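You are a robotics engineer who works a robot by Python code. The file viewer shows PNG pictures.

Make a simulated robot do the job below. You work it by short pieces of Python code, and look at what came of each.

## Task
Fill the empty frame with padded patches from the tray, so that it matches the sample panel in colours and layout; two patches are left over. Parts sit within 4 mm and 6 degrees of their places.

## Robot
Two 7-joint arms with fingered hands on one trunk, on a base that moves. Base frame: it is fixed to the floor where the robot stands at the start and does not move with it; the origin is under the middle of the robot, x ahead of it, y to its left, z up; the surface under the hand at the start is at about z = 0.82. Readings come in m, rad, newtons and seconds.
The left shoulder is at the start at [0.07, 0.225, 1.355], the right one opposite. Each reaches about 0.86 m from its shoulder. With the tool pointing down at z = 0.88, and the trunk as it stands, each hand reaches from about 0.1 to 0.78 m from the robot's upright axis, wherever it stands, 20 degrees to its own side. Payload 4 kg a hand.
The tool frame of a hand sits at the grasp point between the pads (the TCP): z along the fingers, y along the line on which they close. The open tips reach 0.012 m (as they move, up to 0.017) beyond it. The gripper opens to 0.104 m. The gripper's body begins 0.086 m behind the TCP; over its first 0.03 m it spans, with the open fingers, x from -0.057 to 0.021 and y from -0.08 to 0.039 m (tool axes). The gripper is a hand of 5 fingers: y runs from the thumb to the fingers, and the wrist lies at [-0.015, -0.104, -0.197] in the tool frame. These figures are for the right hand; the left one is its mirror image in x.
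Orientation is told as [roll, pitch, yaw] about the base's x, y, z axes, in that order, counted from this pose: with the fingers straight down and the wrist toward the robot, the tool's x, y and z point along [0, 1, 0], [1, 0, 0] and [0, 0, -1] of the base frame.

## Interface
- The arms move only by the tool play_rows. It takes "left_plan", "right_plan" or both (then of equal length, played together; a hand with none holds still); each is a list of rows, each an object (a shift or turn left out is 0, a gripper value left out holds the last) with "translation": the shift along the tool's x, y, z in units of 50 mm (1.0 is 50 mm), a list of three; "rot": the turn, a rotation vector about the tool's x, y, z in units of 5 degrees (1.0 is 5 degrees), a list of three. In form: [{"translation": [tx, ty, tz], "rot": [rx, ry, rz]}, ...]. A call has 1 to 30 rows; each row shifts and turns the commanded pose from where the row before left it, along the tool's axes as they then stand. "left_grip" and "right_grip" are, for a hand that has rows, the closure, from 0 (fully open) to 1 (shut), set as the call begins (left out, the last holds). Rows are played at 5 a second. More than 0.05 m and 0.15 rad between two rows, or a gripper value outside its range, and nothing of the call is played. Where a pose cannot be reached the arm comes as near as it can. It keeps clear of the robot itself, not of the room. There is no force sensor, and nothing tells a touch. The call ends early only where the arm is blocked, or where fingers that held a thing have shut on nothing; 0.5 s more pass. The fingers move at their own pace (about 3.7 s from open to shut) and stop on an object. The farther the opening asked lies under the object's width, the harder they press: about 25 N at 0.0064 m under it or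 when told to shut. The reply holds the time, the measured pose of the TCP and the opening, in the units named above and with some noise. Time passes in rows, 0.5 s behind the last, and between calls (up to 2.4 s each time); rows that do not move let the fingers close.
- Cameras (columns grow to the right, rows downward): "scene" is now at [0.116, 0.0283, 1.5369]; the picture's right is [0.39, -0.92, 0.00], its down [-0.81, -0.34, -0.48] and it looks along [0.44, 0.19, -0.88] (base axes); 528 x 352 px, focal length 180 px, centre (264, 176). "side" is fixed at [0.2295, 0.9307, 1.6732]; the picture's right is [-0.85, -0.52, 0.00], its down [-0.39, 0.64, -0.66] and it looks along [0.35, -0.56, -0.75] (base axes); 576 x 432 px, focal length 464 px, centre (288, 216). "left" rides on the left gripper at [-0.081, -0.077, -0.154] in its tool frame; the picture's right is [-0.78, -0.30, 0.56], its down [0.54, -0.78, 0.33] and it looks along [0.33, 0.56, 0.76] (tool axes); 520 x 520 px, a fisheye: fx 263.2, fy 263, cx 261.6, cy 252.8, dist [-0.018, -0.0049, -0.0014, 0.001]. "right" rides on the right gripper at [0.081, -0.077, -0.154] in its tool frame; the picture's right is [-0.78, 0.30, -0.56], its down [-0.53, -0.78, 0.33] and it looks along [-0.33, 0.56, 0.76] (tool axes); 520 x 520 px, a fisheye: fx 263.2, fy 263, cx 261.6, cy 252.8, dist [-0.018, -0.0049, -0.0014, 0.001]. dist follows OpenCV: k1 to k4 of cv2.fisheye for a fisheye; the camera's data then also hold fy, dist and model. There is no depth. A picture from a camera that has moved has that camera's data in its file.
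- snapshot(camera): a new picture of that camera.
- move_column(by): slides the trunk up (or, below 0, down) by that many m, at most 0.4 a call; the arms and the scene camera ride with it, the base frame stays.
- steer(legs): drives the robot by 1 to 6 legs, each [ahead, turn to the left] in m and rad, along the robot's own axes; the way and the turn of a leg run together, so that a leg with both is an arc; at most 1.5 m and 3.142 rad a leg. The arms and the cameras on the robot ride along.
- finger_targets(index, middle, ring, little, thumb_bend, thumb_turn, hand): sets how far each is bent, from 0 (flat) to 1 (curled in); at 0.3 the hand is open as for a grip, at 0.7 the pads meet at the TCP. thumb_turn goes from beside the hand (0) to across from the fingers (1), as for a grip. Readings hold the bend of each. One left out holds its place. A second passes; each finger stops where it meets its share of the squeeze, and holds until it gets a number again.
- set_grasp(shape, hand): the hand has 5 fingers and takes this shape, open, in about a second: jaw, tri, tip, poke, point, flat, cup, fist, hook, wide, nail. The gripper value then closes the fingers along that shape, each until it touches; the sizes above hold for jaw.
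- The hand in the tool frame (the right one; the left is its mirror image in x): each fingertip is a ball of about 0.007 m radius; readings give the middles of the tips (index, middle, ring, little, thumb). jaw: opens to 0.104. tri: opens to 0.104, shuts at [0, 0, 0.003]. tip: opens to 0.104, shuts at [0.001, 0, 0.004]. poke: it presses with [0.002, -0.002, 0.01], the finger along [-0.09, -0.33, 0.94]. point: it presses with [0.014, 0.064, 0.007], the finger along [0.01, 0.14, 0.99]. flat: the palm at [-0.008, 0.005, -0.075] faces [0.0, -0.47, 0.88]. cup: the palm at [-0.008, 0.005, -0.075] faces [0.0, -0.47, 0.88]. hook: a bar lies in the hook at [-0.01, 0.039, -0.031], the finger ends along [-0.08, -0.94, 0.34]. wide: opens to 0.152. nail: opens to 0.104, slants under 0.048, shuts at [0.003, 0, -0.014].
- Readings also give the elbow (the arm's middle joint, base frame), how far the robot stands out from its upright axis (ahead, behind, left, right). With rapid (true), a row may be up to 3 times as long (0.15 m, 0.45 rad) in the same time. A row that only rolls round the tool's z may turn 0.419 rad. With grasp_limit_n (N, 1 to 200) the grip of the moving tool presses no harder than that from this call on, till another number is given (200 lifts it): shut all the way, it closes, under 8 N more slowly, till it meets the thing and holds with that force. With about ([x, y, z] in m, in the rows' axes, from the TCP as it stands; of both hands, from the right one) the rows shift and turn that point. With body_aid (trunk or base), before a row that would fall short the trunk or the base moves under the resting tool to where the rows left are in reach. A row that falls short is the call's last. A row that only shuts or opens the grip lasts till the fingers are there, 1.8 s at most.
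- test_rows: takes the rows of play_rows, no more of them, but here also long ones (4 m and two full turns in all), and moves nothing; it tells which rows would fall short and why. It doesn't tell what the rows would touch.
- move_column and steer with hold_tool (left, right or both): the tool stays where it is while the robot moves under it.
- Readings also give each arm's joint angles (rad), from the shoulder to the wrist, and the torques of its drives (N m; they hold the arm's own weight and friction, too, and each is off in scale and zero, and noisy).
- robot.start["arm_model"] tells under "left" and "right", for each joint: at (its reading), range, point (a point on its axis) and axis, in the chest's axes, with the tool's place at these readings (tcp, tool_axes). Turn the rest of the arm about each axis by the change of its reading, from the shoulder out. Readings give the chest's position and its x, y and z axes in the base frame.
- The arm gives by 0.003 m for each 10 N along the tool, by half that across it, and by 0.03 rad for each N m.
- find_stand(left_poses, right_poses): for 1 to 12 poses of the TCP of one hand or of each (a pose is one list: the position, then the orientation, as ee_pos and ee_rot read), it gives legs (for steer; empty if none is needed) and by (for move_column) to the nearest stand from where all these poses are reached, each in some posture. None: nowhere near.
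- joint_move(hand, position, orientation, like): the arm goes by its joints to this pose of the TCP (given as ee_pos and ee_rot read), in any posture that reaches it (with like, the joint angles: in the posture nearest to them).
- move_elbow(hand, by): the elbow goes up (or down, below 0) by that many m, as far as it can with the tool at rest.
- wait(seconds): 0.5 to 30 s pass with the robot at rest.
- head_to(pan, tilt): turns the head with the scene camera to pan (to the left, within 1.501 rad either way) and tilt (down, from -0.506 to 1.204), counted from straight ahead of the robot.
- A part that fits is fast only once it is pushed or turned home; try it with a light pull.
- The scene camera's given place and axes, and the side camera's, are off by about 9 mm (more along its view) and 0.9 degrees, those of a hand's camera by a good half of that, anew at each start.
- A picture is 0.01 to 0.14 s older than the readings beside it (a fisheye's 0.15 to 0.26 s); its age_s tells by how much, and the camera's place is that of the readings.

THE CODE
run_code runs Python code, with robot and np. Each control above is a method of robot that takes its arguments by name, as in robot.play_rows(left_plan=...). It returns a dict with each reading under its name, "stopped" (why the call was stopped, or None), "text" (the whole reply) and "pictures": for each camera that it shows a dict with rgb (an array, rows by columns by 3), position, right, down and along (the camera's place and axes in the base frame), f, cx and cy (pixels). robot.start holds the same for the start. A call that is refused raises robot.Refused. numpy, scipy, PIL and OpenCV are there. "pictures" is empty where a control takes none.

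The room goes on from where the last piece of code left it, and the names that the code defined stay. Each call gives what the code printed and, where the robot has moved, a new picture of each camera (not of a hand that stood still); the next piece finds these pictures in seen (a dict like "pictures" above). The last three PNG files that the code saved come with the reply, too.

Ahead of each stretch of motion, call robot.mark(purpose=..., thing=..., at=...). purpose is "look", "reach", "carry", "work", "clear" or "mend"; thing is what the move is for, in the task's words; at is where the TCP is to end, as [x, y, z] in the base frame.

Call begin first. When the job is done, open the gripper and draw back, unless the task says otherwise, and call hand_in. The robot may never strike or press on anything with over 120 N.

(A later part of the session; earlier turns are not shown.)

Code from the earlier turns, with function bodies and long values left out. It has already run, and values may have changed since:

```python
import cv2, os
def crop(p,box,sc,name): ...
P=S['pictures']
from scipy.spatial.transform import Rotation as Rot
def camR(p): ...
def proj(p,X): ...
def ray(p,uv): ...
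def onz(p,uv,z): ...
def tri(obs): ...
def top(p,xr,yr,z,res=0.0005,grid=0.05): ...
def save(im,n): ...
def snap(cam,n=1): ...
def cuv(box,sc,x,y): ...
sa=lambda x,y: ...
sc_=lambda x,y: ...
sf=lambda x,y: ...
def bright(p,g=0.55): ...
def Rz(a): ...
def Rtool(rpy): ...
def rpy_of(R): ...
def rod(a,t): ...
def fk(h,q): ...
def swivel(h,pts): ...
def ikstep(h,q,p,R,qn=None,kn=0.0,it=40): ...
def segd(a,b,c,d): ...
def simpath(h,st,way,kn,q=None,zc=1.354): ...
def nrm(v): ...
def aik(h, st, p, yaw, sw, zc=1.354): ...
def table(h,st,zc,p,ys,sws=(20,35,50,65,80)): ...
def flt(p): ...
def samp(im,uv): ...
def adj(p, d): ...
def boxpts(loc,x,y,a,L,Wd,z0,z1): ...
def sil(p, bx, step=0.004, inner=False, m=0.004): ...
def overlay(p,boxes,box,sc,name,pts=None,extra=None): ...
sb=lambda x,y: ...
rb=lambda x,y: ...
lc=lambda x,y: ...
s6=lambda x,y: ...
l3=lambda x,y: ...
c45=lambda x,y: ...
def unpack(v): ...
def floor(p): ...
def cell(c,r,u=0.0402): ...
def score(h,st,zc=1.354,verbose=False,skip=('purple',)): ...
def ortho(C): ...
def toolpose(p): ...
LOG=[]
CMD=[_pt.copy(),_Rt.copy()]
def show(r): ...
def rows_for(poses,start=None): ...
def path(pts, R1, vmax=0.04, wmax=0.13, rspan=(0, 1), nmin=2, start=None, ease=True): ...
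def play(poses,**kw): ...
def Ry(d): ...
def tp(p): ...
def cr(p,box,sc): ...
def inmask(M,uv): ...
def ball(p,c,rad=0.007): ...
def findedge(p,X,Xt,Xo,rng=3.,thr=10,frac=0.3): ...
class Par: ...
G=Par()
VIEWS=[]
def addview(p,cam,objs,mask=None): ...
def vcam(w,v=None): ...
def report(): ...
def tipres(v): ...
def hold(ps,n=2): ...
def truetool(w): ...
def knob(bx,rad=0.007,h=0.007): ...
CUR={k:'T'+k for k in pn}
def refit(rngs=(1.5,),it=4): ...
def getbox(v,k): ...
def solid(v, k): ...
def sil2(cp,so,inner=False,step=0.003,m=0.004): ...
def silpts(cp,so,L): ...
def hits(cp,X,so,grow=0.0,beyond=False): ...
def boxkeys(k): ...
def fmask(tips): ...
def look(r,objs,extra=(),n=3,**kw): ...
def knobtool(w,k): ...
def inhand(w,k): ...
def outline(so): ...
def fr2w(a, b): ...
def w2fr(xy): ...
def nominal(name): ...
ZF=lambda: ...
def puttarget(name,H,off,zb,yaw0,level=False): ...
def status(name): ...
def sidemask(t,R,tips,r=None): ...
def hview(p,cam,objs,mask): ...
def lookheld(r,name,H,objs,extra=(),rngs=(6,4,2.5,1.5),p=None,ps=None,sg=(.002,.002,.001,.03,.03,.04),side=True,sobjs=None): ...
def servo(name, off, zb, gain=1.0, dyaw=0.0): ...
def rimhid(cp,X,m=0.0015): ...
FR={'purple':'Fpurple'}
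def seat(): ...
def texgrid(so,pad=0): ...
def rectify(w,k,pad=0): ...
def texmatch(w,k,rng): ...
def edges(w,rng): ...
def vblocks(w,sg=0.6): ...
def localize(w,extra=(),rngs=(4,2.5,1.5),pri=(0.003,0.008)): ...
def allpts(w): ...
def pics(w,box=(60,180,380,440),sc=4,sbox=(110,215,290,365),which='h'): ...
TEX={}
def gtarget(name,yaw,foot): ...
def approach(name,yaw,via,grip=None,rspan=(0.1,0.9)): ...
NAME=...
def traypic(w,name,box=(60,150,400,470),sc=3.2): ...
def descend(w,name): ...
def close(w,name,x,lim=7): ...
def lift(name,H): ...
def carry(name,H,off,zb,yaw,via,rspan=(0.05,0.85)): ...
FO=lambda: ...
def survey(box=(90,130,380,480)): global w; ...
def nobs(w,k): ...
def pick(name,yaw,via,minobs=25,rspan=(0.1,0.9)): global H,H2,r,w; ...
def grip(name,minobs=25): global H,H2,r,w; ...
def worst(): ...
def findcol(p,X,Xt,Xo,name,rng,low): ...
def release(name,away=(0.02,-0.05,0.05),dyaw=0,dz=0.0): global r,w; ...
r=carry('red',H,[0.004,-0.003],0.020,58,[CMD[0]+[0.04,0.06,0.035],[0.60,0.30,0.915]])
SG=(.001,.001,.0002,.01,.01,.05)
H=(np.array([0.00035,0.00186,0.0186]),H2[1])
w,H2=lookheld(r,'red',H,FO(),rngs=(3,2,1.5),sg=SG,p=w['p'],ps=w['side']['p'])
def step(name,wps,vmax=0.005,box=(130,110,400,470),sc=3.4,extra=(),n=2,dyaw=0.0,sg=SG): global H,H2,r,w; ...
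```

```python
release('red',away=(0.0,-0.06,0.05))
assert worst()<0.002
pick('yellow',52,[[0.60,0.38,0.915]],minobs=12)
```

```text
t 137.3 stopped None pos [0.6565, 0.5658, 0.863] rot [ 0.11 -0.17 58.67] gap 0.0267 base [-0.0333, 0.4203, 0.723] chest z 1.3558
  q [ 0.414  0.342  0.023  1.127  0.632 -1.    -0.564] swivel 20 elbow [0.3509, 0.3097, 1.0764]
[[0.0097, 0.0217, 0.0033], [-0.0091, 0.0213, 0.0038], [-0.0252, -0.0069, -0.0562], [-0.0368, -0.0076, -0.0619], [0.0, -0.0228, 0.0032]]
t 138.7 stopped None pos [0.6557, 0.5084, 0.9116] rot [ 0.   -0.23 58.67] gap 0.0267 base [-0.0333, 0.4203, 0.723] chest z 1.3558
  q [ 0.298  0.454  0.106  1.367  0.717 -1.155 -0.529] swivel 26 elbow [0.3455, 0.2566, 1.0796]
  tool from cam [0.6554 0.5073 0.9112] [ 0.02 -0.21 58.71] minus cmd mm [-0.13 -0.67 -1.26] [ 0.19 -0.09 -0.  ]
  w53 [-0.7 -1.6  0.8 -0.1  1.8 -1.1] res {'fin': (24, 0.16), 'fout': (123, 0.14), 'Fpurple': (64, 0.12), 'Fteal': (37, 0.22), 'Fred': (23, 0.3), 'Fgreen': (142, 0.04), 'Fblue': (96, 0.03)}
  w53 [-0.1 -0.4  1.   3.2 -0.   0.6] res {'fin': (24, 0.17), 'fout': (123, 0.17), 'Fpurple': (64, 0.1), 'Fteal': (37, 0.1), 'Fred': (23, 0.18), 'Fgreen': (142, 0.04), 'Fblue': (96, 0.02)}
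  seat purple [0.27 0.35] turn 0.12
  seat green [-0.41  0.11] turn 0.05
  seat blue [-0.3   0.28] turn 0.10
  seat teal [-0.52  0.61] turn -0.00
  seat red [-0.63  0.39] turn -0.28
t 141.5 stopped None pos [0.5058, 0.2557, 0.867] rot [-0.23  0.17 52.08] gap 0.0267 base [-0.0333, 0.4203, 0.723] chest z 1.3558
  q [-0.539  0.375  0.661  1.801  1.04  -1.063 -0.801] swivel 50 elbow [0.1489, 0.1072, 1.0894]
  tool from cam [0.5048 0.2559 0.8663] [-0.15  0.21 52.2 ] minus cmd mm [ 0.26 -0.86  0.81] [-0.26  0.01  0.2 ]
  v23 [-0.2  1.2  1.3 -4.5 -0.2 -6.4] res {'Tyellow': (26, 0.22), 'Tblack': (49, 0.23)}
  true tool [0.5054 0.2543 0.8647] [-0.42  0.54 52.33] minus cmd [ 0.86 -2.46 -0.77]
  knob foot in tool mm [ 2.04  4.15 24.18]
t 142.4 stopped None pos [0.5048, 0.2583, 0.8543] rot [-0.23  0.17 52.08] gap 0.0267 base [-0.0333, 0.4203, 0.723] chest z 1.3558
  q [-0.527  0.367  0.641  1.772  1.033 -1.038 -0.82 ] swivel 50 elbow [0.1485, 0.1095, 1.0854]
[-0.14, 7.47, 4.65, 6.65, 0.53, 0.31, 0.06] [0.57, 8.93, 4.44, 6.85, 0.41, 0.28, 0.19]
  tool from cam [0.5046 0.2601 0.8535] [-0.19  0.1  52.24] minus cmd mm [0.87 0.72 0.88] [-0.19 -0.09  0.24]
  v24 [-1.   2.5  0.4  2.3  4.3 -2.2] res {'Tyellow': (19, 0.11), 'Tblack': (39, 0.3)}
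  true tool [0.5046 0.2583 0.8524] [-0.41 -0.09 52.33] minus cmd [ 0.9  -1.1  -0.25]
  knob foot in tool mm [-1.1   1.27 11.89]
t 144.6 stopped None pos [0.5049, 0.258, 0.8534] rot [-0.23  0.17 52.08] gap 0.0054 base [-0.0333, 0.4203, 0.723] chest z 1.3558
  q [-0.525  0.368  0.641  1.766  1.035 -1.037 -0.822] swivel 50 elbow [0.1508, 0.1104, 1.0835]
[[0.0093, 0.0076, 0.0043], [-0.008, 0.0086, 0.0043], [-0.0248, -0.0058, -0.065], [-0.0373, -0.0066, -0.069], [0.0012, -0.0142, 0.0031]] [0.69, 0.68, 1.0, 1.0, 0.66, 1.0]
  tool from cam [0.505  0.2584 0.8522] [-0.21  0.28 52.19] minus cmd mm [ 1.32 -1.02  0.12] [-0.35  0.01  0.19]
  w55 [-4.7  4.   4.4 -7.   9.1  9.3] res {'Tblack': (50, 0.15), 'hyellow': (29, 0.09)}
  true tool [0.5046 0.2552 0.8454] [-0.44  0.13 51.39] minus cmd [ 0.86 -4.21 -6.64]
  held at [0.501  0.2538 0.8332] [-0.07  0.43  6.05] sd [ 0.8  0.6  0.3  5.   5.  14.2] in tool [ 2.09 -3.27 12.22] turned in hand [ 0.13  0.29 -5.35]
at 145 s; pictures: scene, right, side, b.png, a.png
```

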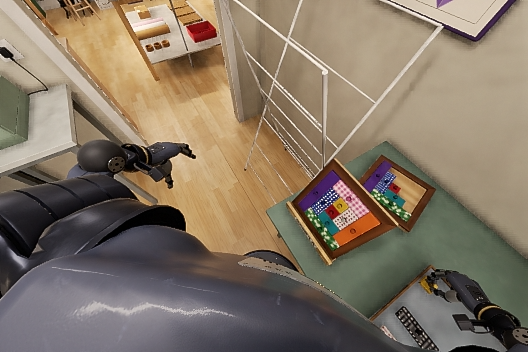

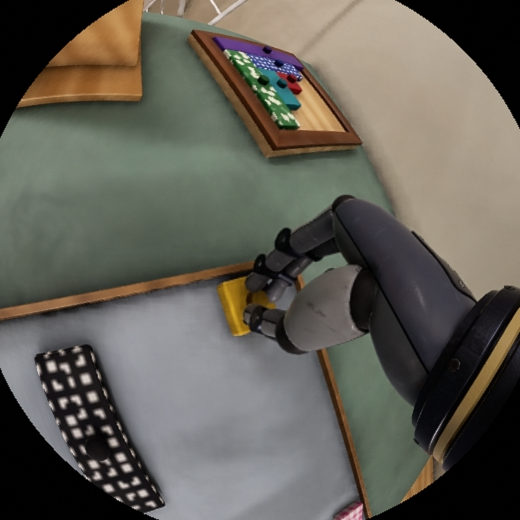

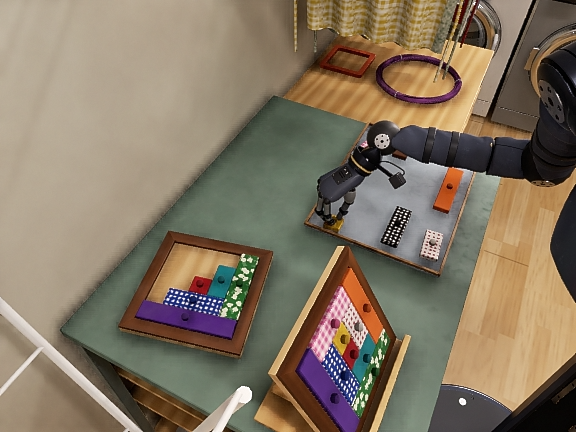

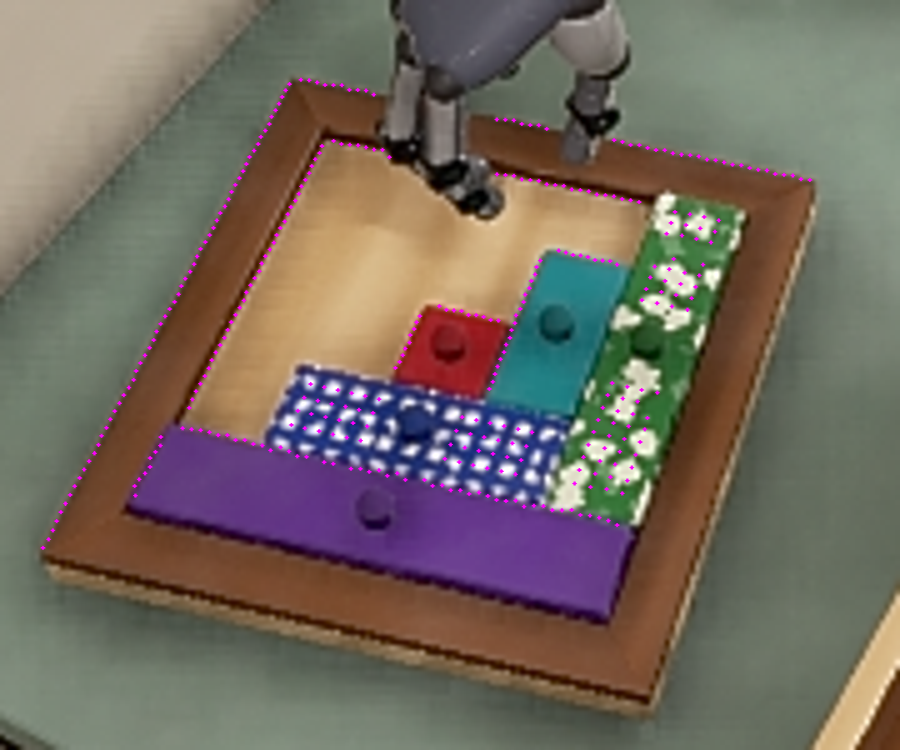

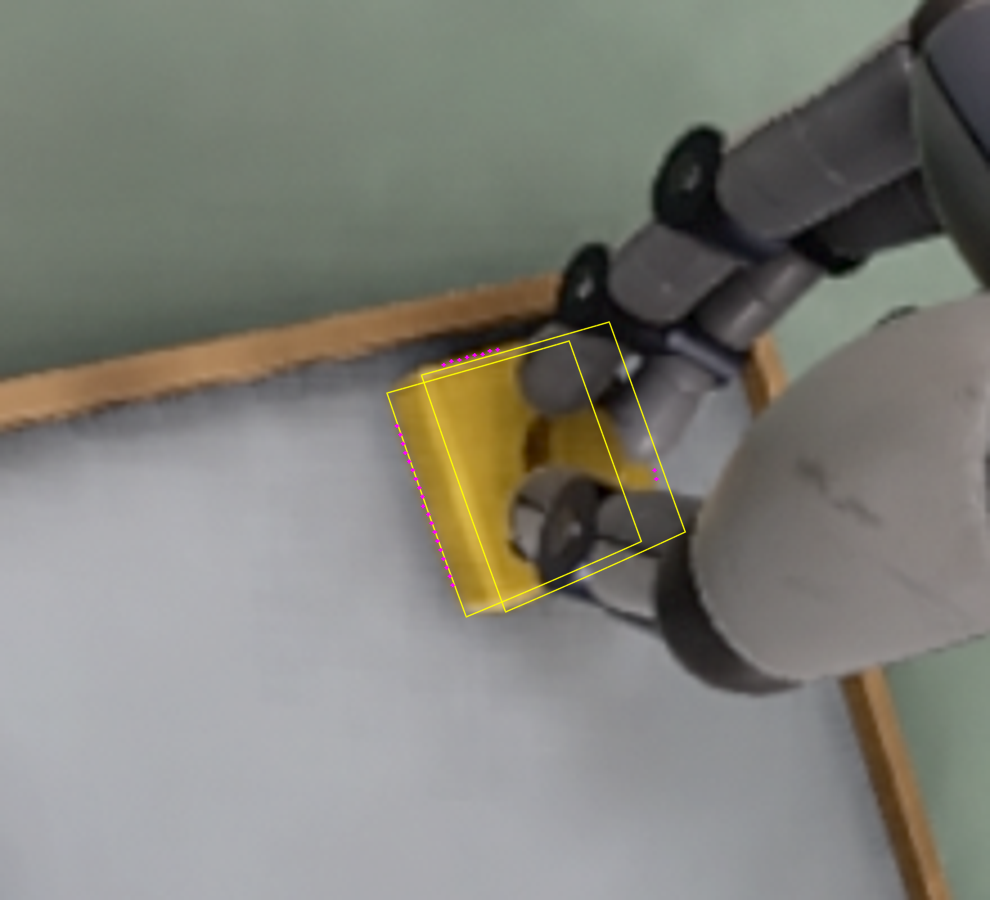

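```python
def lookheld(r,name,H,objs,extra=(),rngs=(6,4,2.5,1.5),p=None,ps=None,sg=(.002,.002,.0004,.02,.02,.05),side=True,sobjs=None):
    p=p or snap('right',3); t,R=tp(p); k='h'+name
    w=hview(p,'right',[o for o in objs if o!='Tblack']+[k],fmask(r['right_fingertips'])); w['tips']=r['right_fingertips']
    for rng in (4,2.5,1.5):
        G.add(k,np.r_[t+R@H[0],Rot.from_matrix(R@H[1]).as_euler('xyz')],sg); edges(w,rng); G.solve([b for b in vblocks(w) if k not in b[0]],[w['key']],it=5,c=max(1,rng/1.5)); t,R=truetool(w)
    G.add(k,np.r_[t+R@H[0],Rot.from_matrix(R@H[1]).as_euler('xyz')],sg)
    for rng in rngs: edges(w,rng); G.solve([b for b in vblocks(w) if k in b[0]],[k],it=5,c=max(1,rng/1.5))
    print('  n',nobs(w,k))
    if side:
        ws=hview(ps or snap('side',3),'side',list(sobjs or objs)+[k],sidemask(t,R,w['tips'])); w['side']=ws
        for rng in (2,1.3):
            edges(w,1.5); edges(ws,rng); G.solve(vblocks(w)+vblocks(ws),[w['key'],ws['key'],k]+list(extra),it=5,c=1.0)
    t,R=truetool(w); H2=inhand(w,k); w['H']=H2; x=G.val[k]
    print('  true tool',np.round(t,4),np.round(np.degrees(rpy_of(R)),2),'minus cmd',np.round((t-CMD[0])*1e3,2))
    print('  held at',np.round(x[:3],4),np.round(np.degrees(x[3:]),2),'sd',np.round(G.sd[k]*1e3,1),'in tool',np.round(H2[0]*1e3,2),'turned in hand',np.round(np.degrees(Rot.from_matrix(H[1].T@H2[1]).as_rotvec()),2)); return w,H2
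H=(np.array([0.0005,-0.001,0.0187]),H2[1]); w,H2=lookheld(r,'yellow',H,FO(),side=False,rngs=(4,2,1.5),sg=(.002,.002,.0002,.005,.005,.08),p=w['p'])
r,w,H=lift('yellow',H2)
r=carry('yellow',H,[0.004,-0.003],0.020,60,[CMD[0]+[0.05,0.05,0.035],[0.68,0.47,0.915]])
w,H2=lookheld(r,'yellow',H,FO(),rngs=(3,2,1.5),sg=SG); status('yellow'); pics(w,box=(140,190,330,390),sc=5)
```

```text
tool from cam [0.505  0.2584 0.8522] [-0.21  0.28 52.19] minus cmd mm [ 1.32 -1.02  0.12] [-0.35  0.01  0.19]
  n 28
  true tool [0.506  0.2577 0.8526] [-0.17  0.26 52.2 ] minus cmd [ 2.26 -1.72  0.5 ]
  held at [0.5056 0.2574 0.8339] [0.03 0.71 7.02] sd [ 0.2  0.2  0.2  5.   5.  13.4] in tool [ 0.21 -0.38 18.69] turned in hand [-0.01 -0.    0.16]
t 145.7 stopped None pos [0.5045, 0.2593, 0.8832] rot [-0.23  0.17 52.08] gap 0.0055 base [-0.0333, 0.4203, 0.723] chest z 1.3558
  q [-0.555  0.386  0.675  1.855  1.038 -1.089 -0.754] swivel 50 elbow [0.1497, 0.0999, 1.0932]
[[0.0093, 0.0076, 0.0043], [-0.008, 0.0086, 0.0043], [-0.0258, -0.0048, -0.066], [-0.0369, -0.0052, -0.0684], [0.0012, -0.0142, 0.0031]]
  tool from cam [0.5027 0.257  0.8843] [-0.13  0.1  52.17] minus cmd mm [-1.05 -2.42  2.25] [-0.16 -0.04  0.17]
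  n 27
  true tool [0.5027 0.257  0.8843] [-0.13  0.1  52.17] minus cmd [-1.05 -2.42  2.25]
  held at [0.5022 0.2566 0.8656] [0.28 1.18 5.84] sd [ 0.2  0.2  0.4 19.1 18.6 15.8] in tool [ 0.16 -0.52 18.76] turned in hand [ 0.12  0.54 -1.16]
put [0.70096751 0.57874744 0.88185356] [ 0.          0.         64.36967089]
t 148.9 stopped None pos [0.702, 0.5788, 0.8804] rot [-0.06  0.17 64.23] gap 0.0054 base [-0.0333, 0.4203, 0.723] chest z 1.3557
  q [ 0.637  0.377 -0.03   0.829  0.756 -0.998 -0.775] swivel 21 elbow [0.3966, 0.338, 1.1181]
[[0.0093, 0.0076, 0.0043], [-0.0091, 0.0093, 0.004], [-0.0247, -0.004, -0.0647], [-0.036, -0.0058, -0.0695], [0.0012, -0.0142, 0.0031]]
  tool from cam [0.7017 0.5791 0.8814] [ 0.08  0.07 64.3 ] minus cmd mm [ 0.74  0.31 -0.49] [-0.03  0.1  -0.07]
  n 26
  true tool [0.7026 0.5778 0.8815] [ 0.11 -0.03 64.39] minus cmd [ 1.65 -0.97 -0.35]
  held at [0.7028 0.5778 0.8627] [ 0.57  1.32 17.59] sd [ 0.2  0.2  0.2  9.7  9.9 12.3] in tool [-0.18  0.04 18.76] turned in hand [ 0.05  0.05 -0.47]
  yellow: off (up,left) mm [ 5.88 -4.23] turn -0.46 bottom over floor 19.6 tilt [0.57 1.32]
at 149 s; pictures: scene, right, side, a.png, b.png
```

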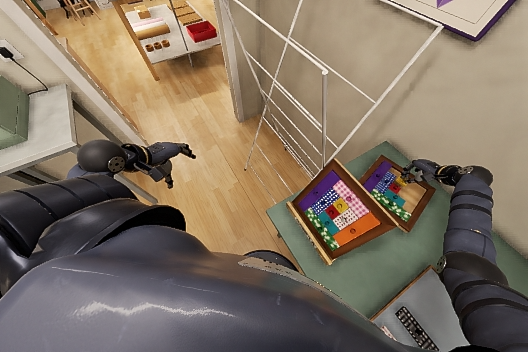

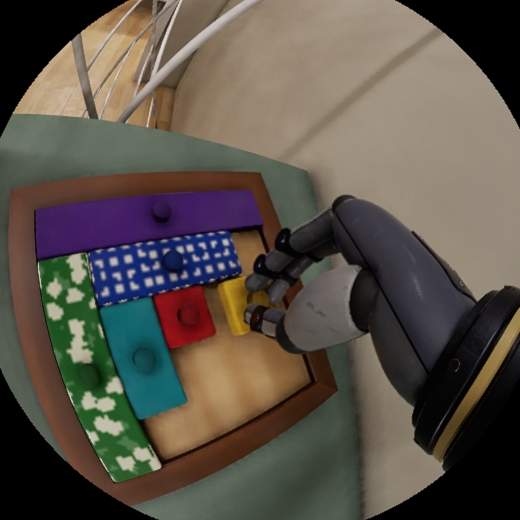

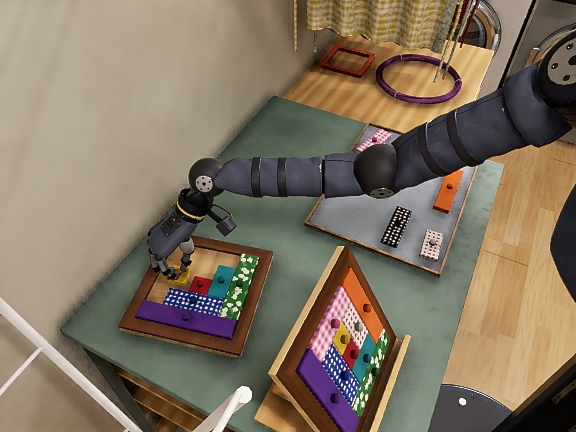

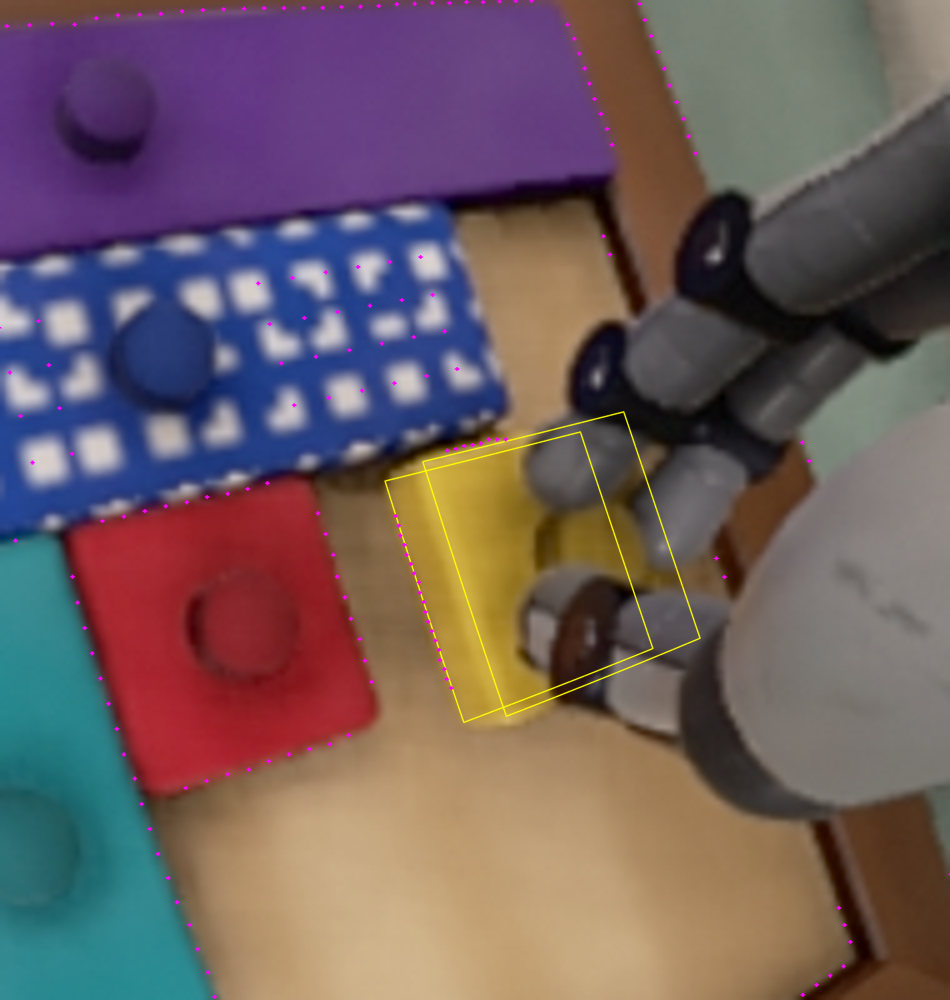

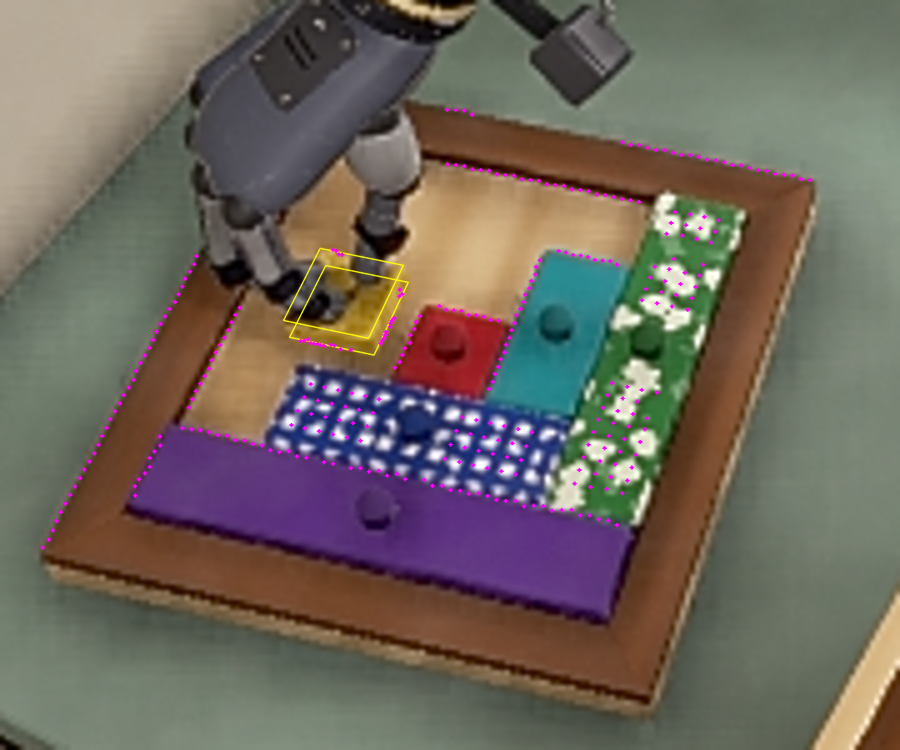

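```python
step('yellow',[([0.0035,-0.0035],0.002),([-0.0021,0.0018],0.0012),([-0.0021,0.0018],-0.0002)],vmax=0.006,box=(140,190,330,390),sc=5)
```

```text
shift [ -9.45   3.26 -19.85]
t 150.5 stopped None pos [0.6938, 0.5822, 0.8628] rot [ 0.    0.   64.74] gap 0.0054 base [-0.0333, 0.4204, 0.723] chest z 1.3557
  q [ 0.618  0.361 -0.03   0.806  0.763 -0.958 -0.805] swivel 20 elbow [0.3915, 0.342, 1.1162]
[[0.0093, 0.0076, 0.0043], [-0.0091, 0.0093, 0.004]] [0.0004, -0.0135, 0.0022] [14.8, 4.27, 2.01, 6.45, 0.53, -0.31, 0.2] [16.11, 5.58, 2.34, 7.7, 0.42, 0.35, 0.13]
  tool from cam [0.6934 0.5797 0.8635] [-0.18 -0.04 64.81] minus cmd mm [ 1.93 -2.32  1.47] [-0.04 -0.18 -0.01]
  n 8
  true tool [0.694  0.5801 0.8622] [-0.01 -0.11 64.87] minus cmd [ 2.49 -1.88  0.17]
  held at [0.6943 0.5797 0.8434] [ 0.55  1.18 18.69] sd [ 1.   0.4  0.2 10.  10.  26.5] in tool [-0.5  -0.29 18.77] turned in hand [-0.01  0.01  0.63]
  yellow: off (up,left) mm [-1.53  0.21] turn 0.65 bottom over floor 0.3 tilt [0.55 1.18]
at 151 s; pictures: scene, right, side, a.png, b.png
```

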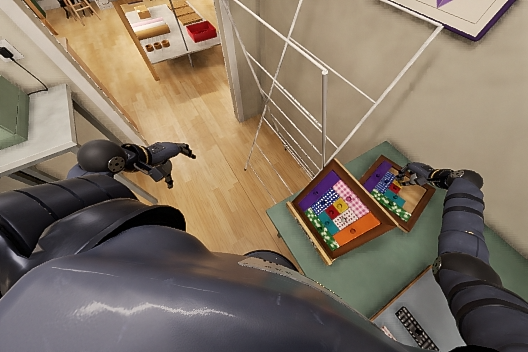

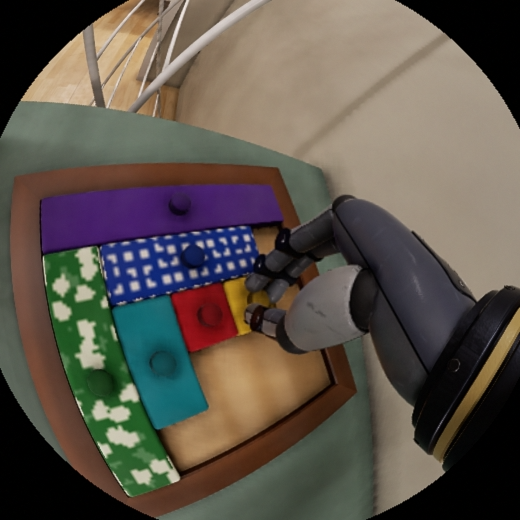

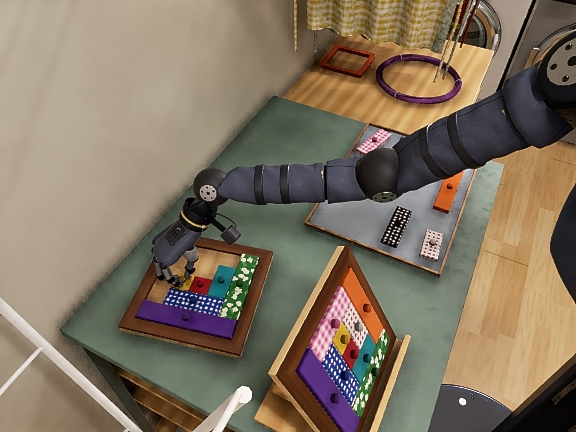

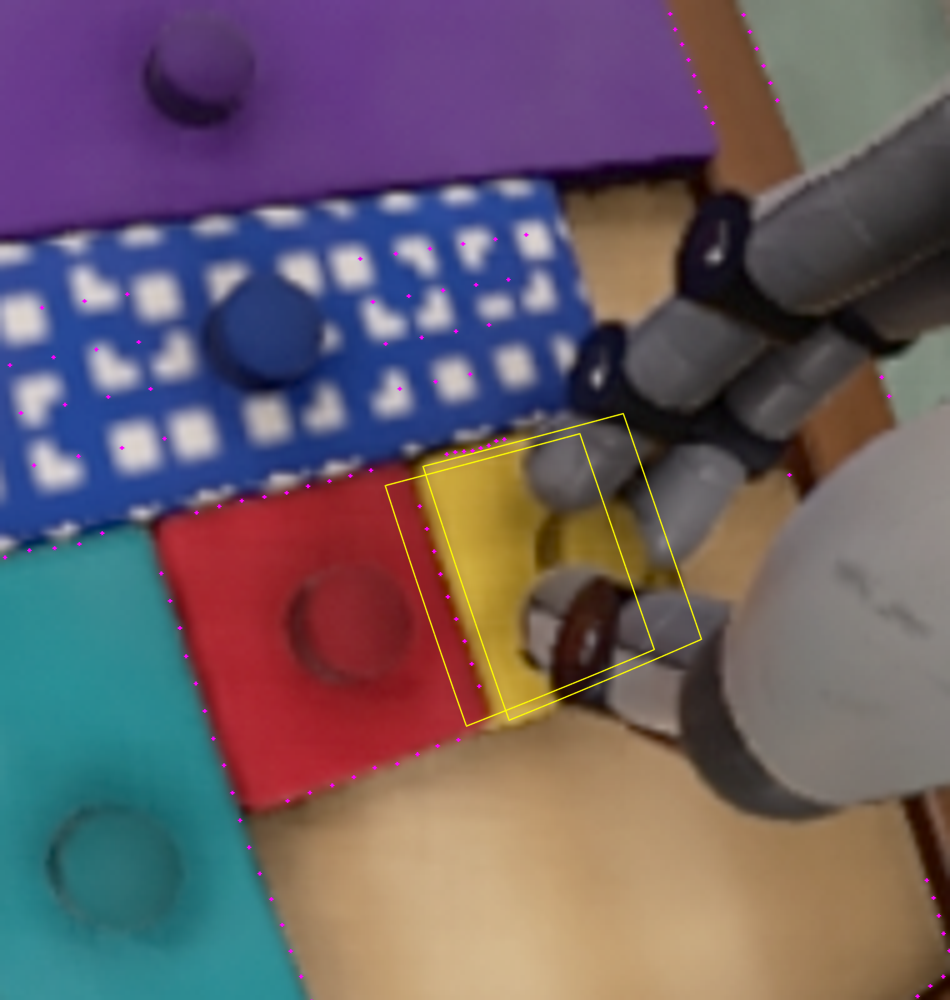

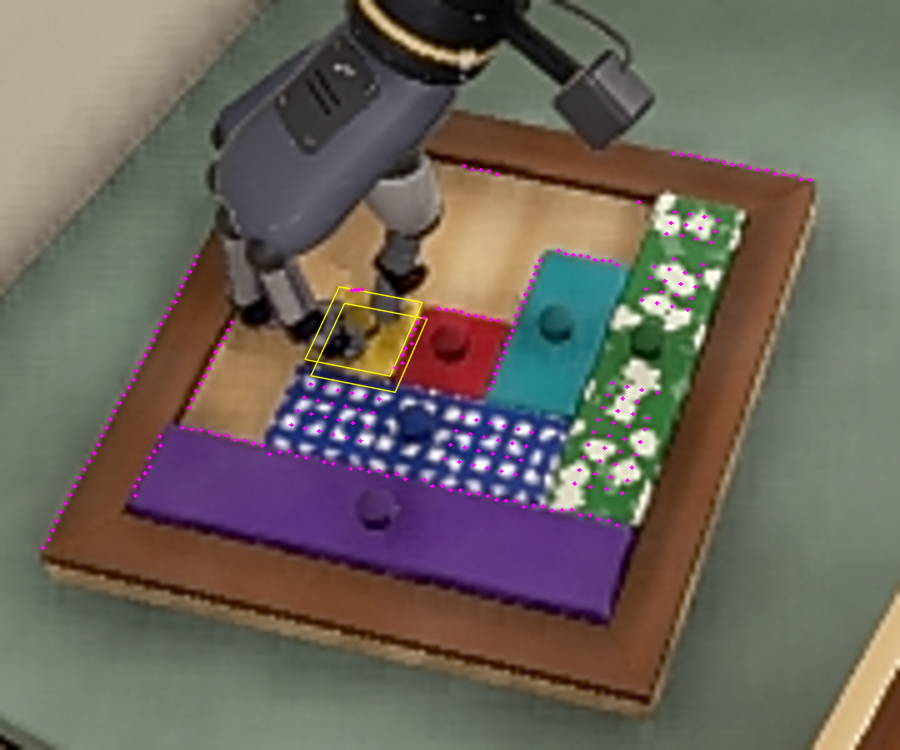

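```python
release('yellow',away=(-0.01,-0.06,0.05))
for yaw in (110,120,130,-60):
    tg,Rg=gtarget('white',yaw,0.011); ps=path([[0.6,0.33,0.92],[0.42,0.2,0.915],tg+[0,0,0.055],tg],Rg,vmax=0.045,rspan=(0.1,0.9)); print(yaw,len(ps),robot.test_rows(right_plan=rows_for(ps))['text'][:300])
ims=[]
for i in (15,16,21):
    im,ok=rectify(VIEWS[i],'Twhite',14); im=np.clip(im,0,255).astype(np.uint8); h,wd=im.shape[:2]; im=cv2.resize(im,None,fx=3,fy=3,interpolation=cv2.INTER_CUBIC); cv2.rectangle(im,(45,45),(wd*3-46,h*3-46),(255,255,0),1); cv2.circle(im,(wd*3//2,h*3//2),53,(255,255,0),1); ims.append(im)
save(np.vstack(ims),'c.png')
```

```text
t 152.7 stopped None pos [0.6931, 0.5824, 0.8615] rot [ 0.    0.11 64.74] gap 0.0263 base [-0.0333, 0.4204, 0.723] chest z 1.3557
  q [ 0.618  0.36  -0.031  0.806  0.761 -0.96  -0.801] swivel 20 elbow [0.3914, 0.3391, 1.1148]
[[0.0088, 0.0194, 0.0045], [-0.0091, 0.0203, 0.004], [-0.0251, -0.0072, -0.0545], [-0.0369, -0.0079, -0.0609], [-0.0001, -0.0216, 0.003]]
t 154.3 stopped None pos [0.6821, 0.5225, 0.9111] rot [ 0.    0.11 64.74] gap 0.0263 base [-0.0333, 0.4204, 0.723] chest z 1.3557
  q [ 0.44   0.48   0.04   1.166  0.812 -1.145 -0.695] swivel 27 elbow [0.3758, 0.2808, 1.098]
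  tool from cam [0.6814 0.5206 0.911 ] [ 0.   -0.05 64.94] minus cmd mm [-0.07 -1.43 -0.96] [ 0.05 -0.02  0.11]
  w62 [ 0.8 -0.3  0.1 -0.7  0.3  0.8] res {'fin': (33, 0.15), 'fout': (193, 0.22), 'Fpurple': (61, 0.07), 'Fteal': (37, 0.21), 'Fred': (22, 0.47), 'Fyellow': (16, 0.19), 'Fgreen': (142, 0.08), 'Fblue': (96, 0.03)}
  w62 [-0.4  0.4 -0.5  1.4  3.1  1.6] res {'fin': (32, 0.17), 'fout': (193, 0.12), 'Fpurple': (61, 0.1), 'Fteal': (37, 0.15), 'Fred': (22, 0.54), 'Fyellow': (17, 0.18), 'Fgreen': (142, 0.04), 'Fblue': (96, 0.05)}
  seat purple [-0.07  0.47] turn 0.12
  seat green [-1.08  0.15] turn 0.01
  seat blue [-0.86  0.3 ] turn 0.08
  seat teal [-1.25  0.61] turn 0.15
  seat red [-1.17  0.88] turn -0.34
  seat yellow [-1.8   0.76] turn 1.01
110 18 every row is in reach
right fingertips at the last pose, as now bent (base frame): [[0.269, 0.211, 0.847], [0.286, 0.218, 0.847], [0.31, 0.197, 0.906], [0.322, 0.2, 0.913], [0.292, 0.174, 0.848]]
120 18 every row is in reach
right fingertips at the last pose, as now bent (base frame): [[0.267, 0.208, 0.847], [0.282, 0.218, 0.847], [0.31, 0.202, 0.906], [0.32, 0.207, 0.913], [0.295, 0.176, 0.848]]
130 18 every row is in reach
right fingertips at the last pose, as now bent (base frame): [[0.265, 0.205, 0.847], [0.278, 0.218, 0.847], [0.309, 0.206, 0.906], [0.318, 0.213, 0.913], [0.299, 0.179, 0.848]]
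-60 27 every row is in reach
right fingertips at the last pose, as now bent (base frame): [[0.3, 0.187, 0.847], [0.285, 0.177, 0.847], [0.257, 0.193, 0.906], [0.247, 0.188, 0.913], [0.272, 0.219, 0.848]]
at 154 s; pictures: scene, right, side, a.png, b.png, c.png
```

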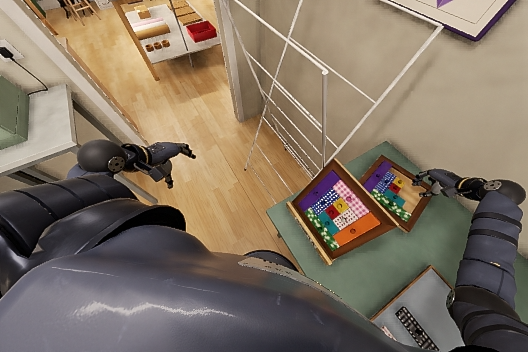

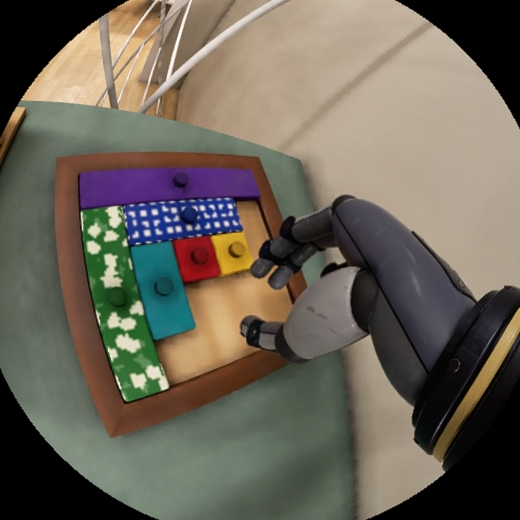

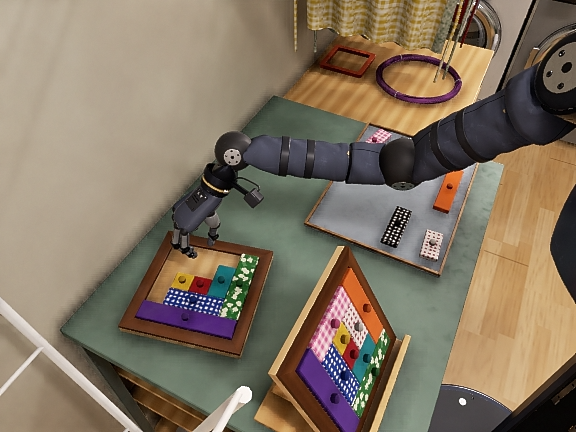

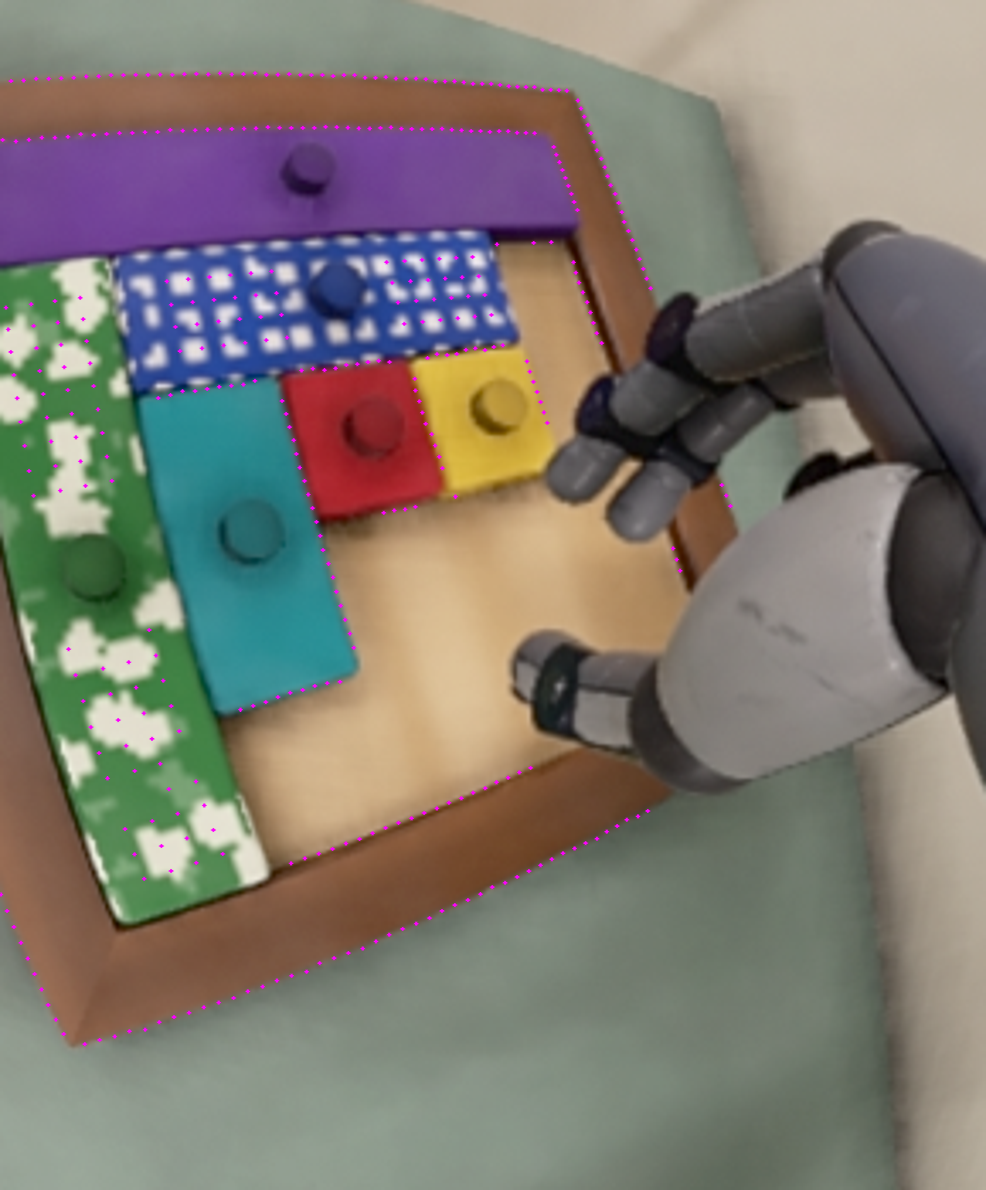

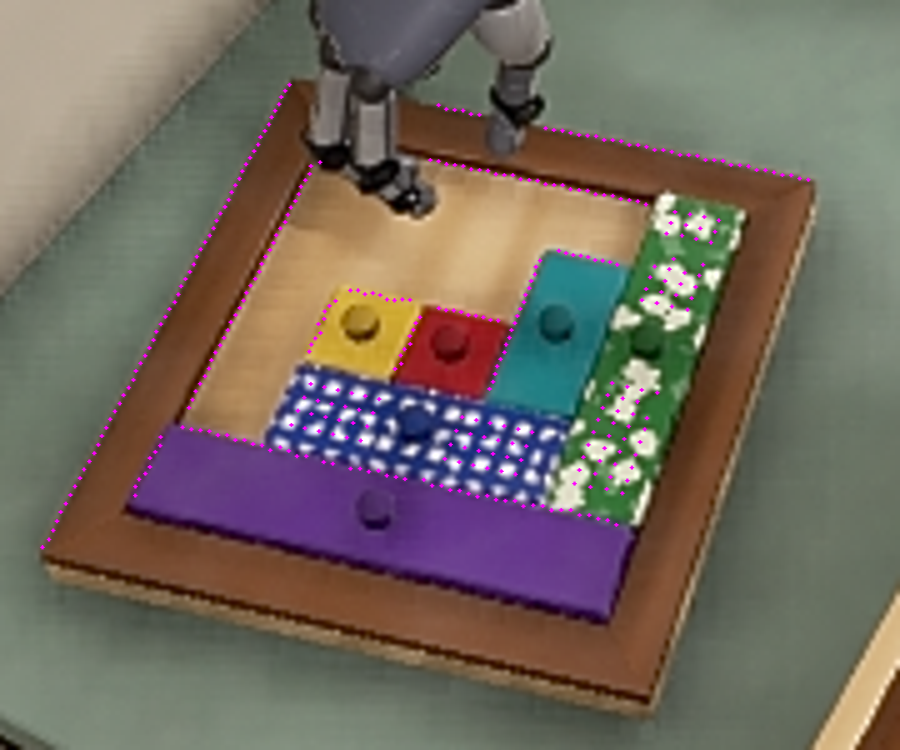

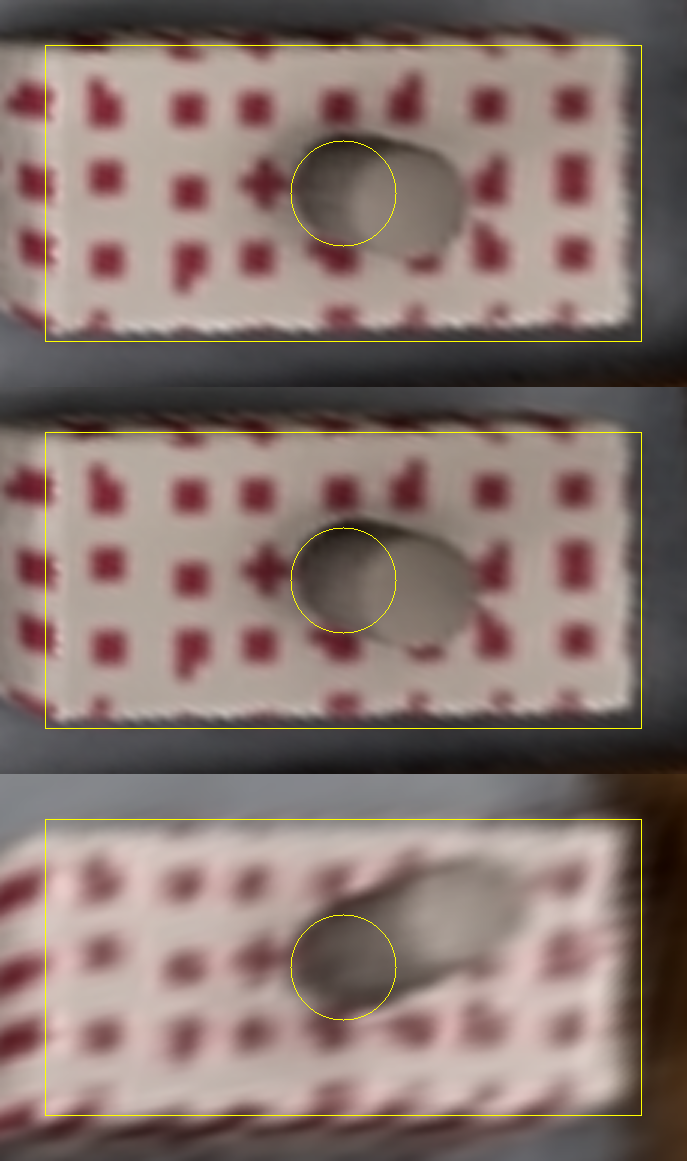

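```python
r=approach('white',124,[[0.6,0.33,0.92],[0.42,0.2,0.915]])
G.add('Uwhite',G.val['Twhite'],[0.002,0.002,0.03]); CUR['white']='Uwhite'
w=look(r,[v for v in CUR.values() if v!='Tblack'],['Uwhite'],n=3,pri=(0.0012,0.003)); knobtool(w,'Uwhite'); print(G.val['Uwhite']-G.val['Twhite']); traypic(w,'white',box=(170,210,330,390),sc=6)
```

```text
t 158.1 stopped None pos [0.2836, 0.1962, 0.8651] rot [ -0.11   0.   123.93] gap 0.0263 base [-0.0333, 0.4204, 0.723] chest z 1.3554
  q [-0.911  0.3    0.684  1.955  1.321 -1.576 -1.995] swivel 75 elbow [0.0631, 0.0597, 1.1506]
  tool from cam [0.2824 0.1948 0.8658] [ -0.01   0.   123.98] minus cmd mm [-1.28 -0.69  0.29] [ 0.   -0.01 -0.02]
  v25 [ 0.5  0.2 -0.9 -0.   0.2 -0.9] res {'Torange': (39, 0.05), 'Uwhite': (34, 0.28)}
  true tool [0.2829 0.1945 0.8667] [ -0.04   0.02 124.01] minus cmd [-0.79 -1.02  1.23]
  knob foot in tool mm [-2.3   3.22 26.23]
[ 0.00048958  0.00069767 -0.00108687]
at 158 s; pictures: scene, right, side, a.png
```

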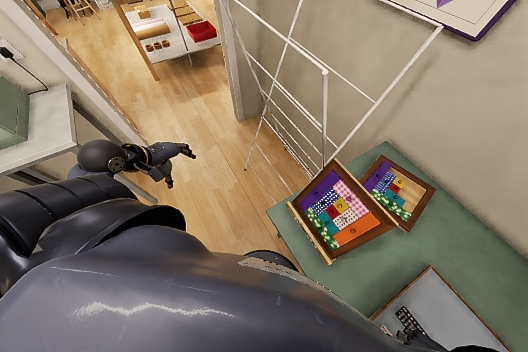

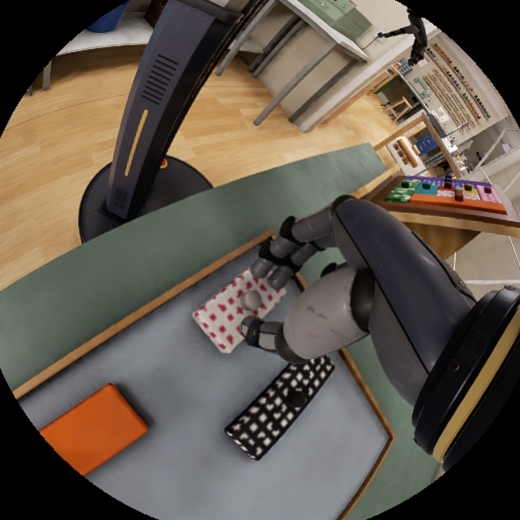

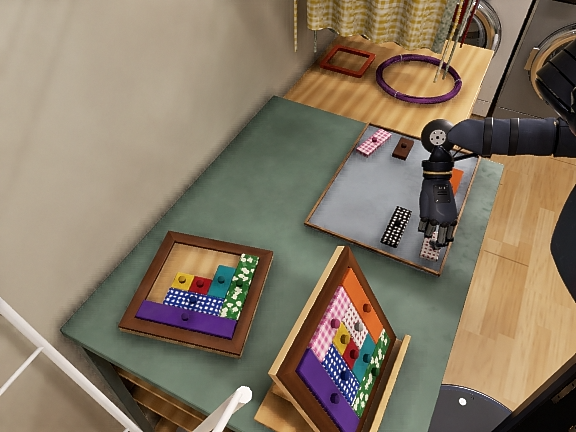

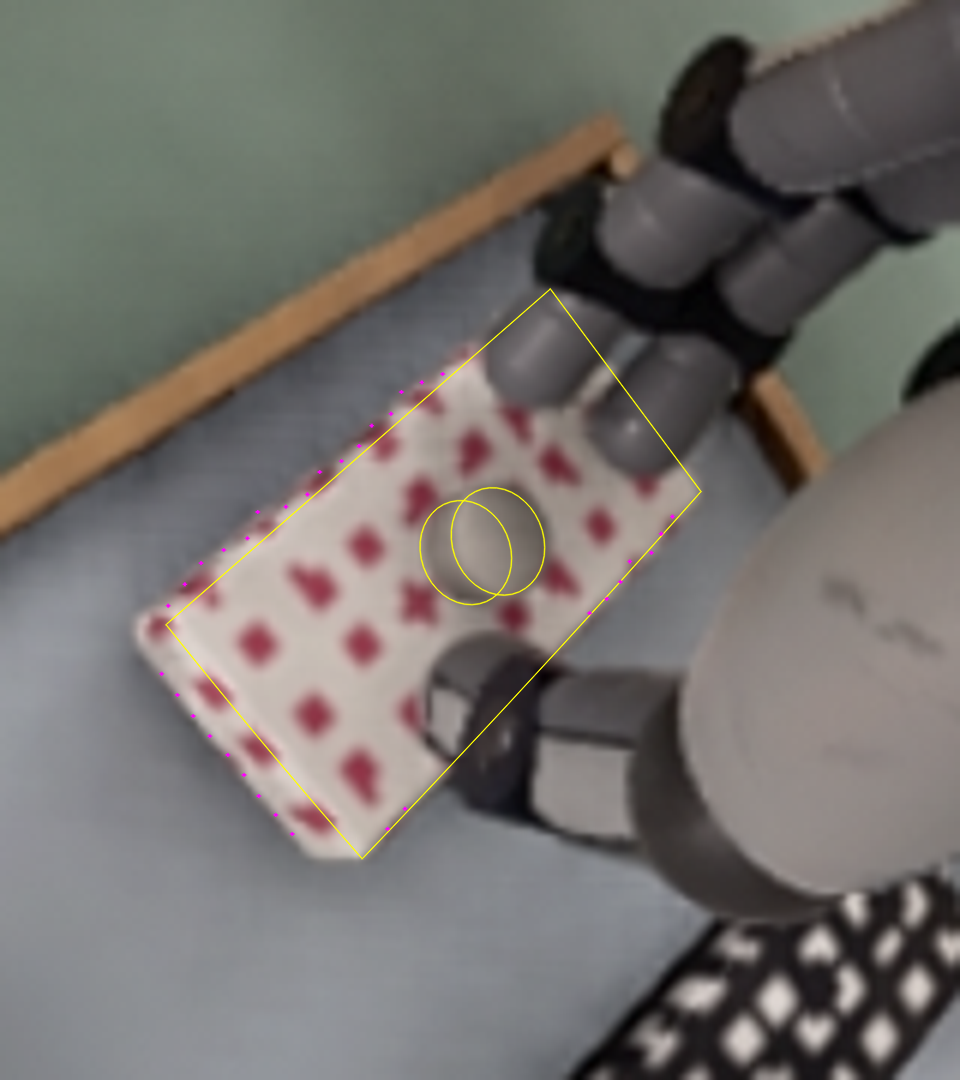

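```python
TEX['white']=rectify(w,'Uwhite'); CUR.pop('black',None)
_look=look
def look(r,objs,extra=(),n=3,**kw):
    kw.setdefault('pri',(0.0012,0.003)); return _look(r,objs,extra,n,**kw)
edges(w,2); print(nobs(w,'Uwhite'))
grip('white',minobs=8)
```

```text
12
  knob foot in tool mm [-2.3   3.22 26.23]
t 159.0 stopped None pos [0.2865, 0.1974, 0.8516] rot [ -0.11   0.11 123.93] gap 0.0263 base [-0.0333, 0.4204, 0.723] chest z 1.3554
  q [-0.888  0.304  0.658  1.915  1.302 -1.555 -2.012] swivel 74 elbow [0.0688, 0.0598, 1.146]
[-5.57, 3.9, 3.71, 4.98, 0.39, -0.44, 0.17] [-5.52, 5.39, 4.69, 4.81, 0.72, -0.52, 0.08]
  tool from cam [0.2845 0.197  0.8527] [ -0.16   0.22 123.97] minus cmd mm [-0.46 -0.26  2.11] [-0.09 -0.26 -0.03]
  v26 [ 0.1  0.4 -0.8 -0.2  0.5 -0. ] res {'Torange': (35, 0.08), 'Uwhite': (6, 0.03)}
  true tool [0.285  0.1965 0.8533] [ -0.19   0.21 123.95] minus cmd [ 0.01 -0.75  2.7 ]
  knob foot in tool mm [ 0.55  2.77 12.8 ]
t 160.3 stopped None pos [0.2865, 0.1967, 0.8534] rot [ -0.17   0.52 123.82] gap 0.0057 base [-0.0333, 0.4204, 0.723] chest z 1.3554
  q [-0.892  0.304  0.66   1.922  1.297 -1.553 -2.007] swivel 74 elbow [0.0681, 0.0621, 1.1489]
[[0.0089, 0.0147, 0.0048], [-0.0088, 0.014, 0.004], [-0.0251, -0.0072, -0.0545], [-0.0369, -0.0079, -0.0609], [0.0, -0.0138, 0.0047]] [0.63, 0.65, 0.95, 0.96, 0.69, 1.0]
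  tool from cam [0.2864 0.1959 0.8531] [ -0.14   0.65 123.97] minus cmd mm [ 1.44 -1.36  3.96] [-0.46 -0.48 -0.03]
  n 6
  true tool [0.2854 0.1953 0.854 ] [ -0.09   0.64 123.99] minus cmd [ 0.48 -1.94  4.82]
  held at [0.283  0.1983 0.8341] [-0.08  0.44 99.84] sd [ 0.6  0.3  0.3  5.   5.  23.2] in tool [ 0.43  4.03 19.82] turned in hand [ 0.    0.   -0.25]
Traceback (most recent call last):
  File "code67", line 7, in <module>
    grip('white',minobs=8)
    ~~~~^^^^^^^^^^^^^^^^^^
  File "code53", line 15, in grip
    f=np.array(r['right_fingertips']); assert abs(f[0,1]-f[1,1])<0.005 and 0.017<f[:2,1].mean()-f[4,1]<0.028,'grip uneven'
                                              ^^^^^^^^^^^^^^^^^^^^^^^^^^^^^^^^^^^^^^^^^^^^^^^^^^^^^^^^^^^^^^
AssertionError: grip uneven
at 160 s; pictures: scene, right, side, a.png
```

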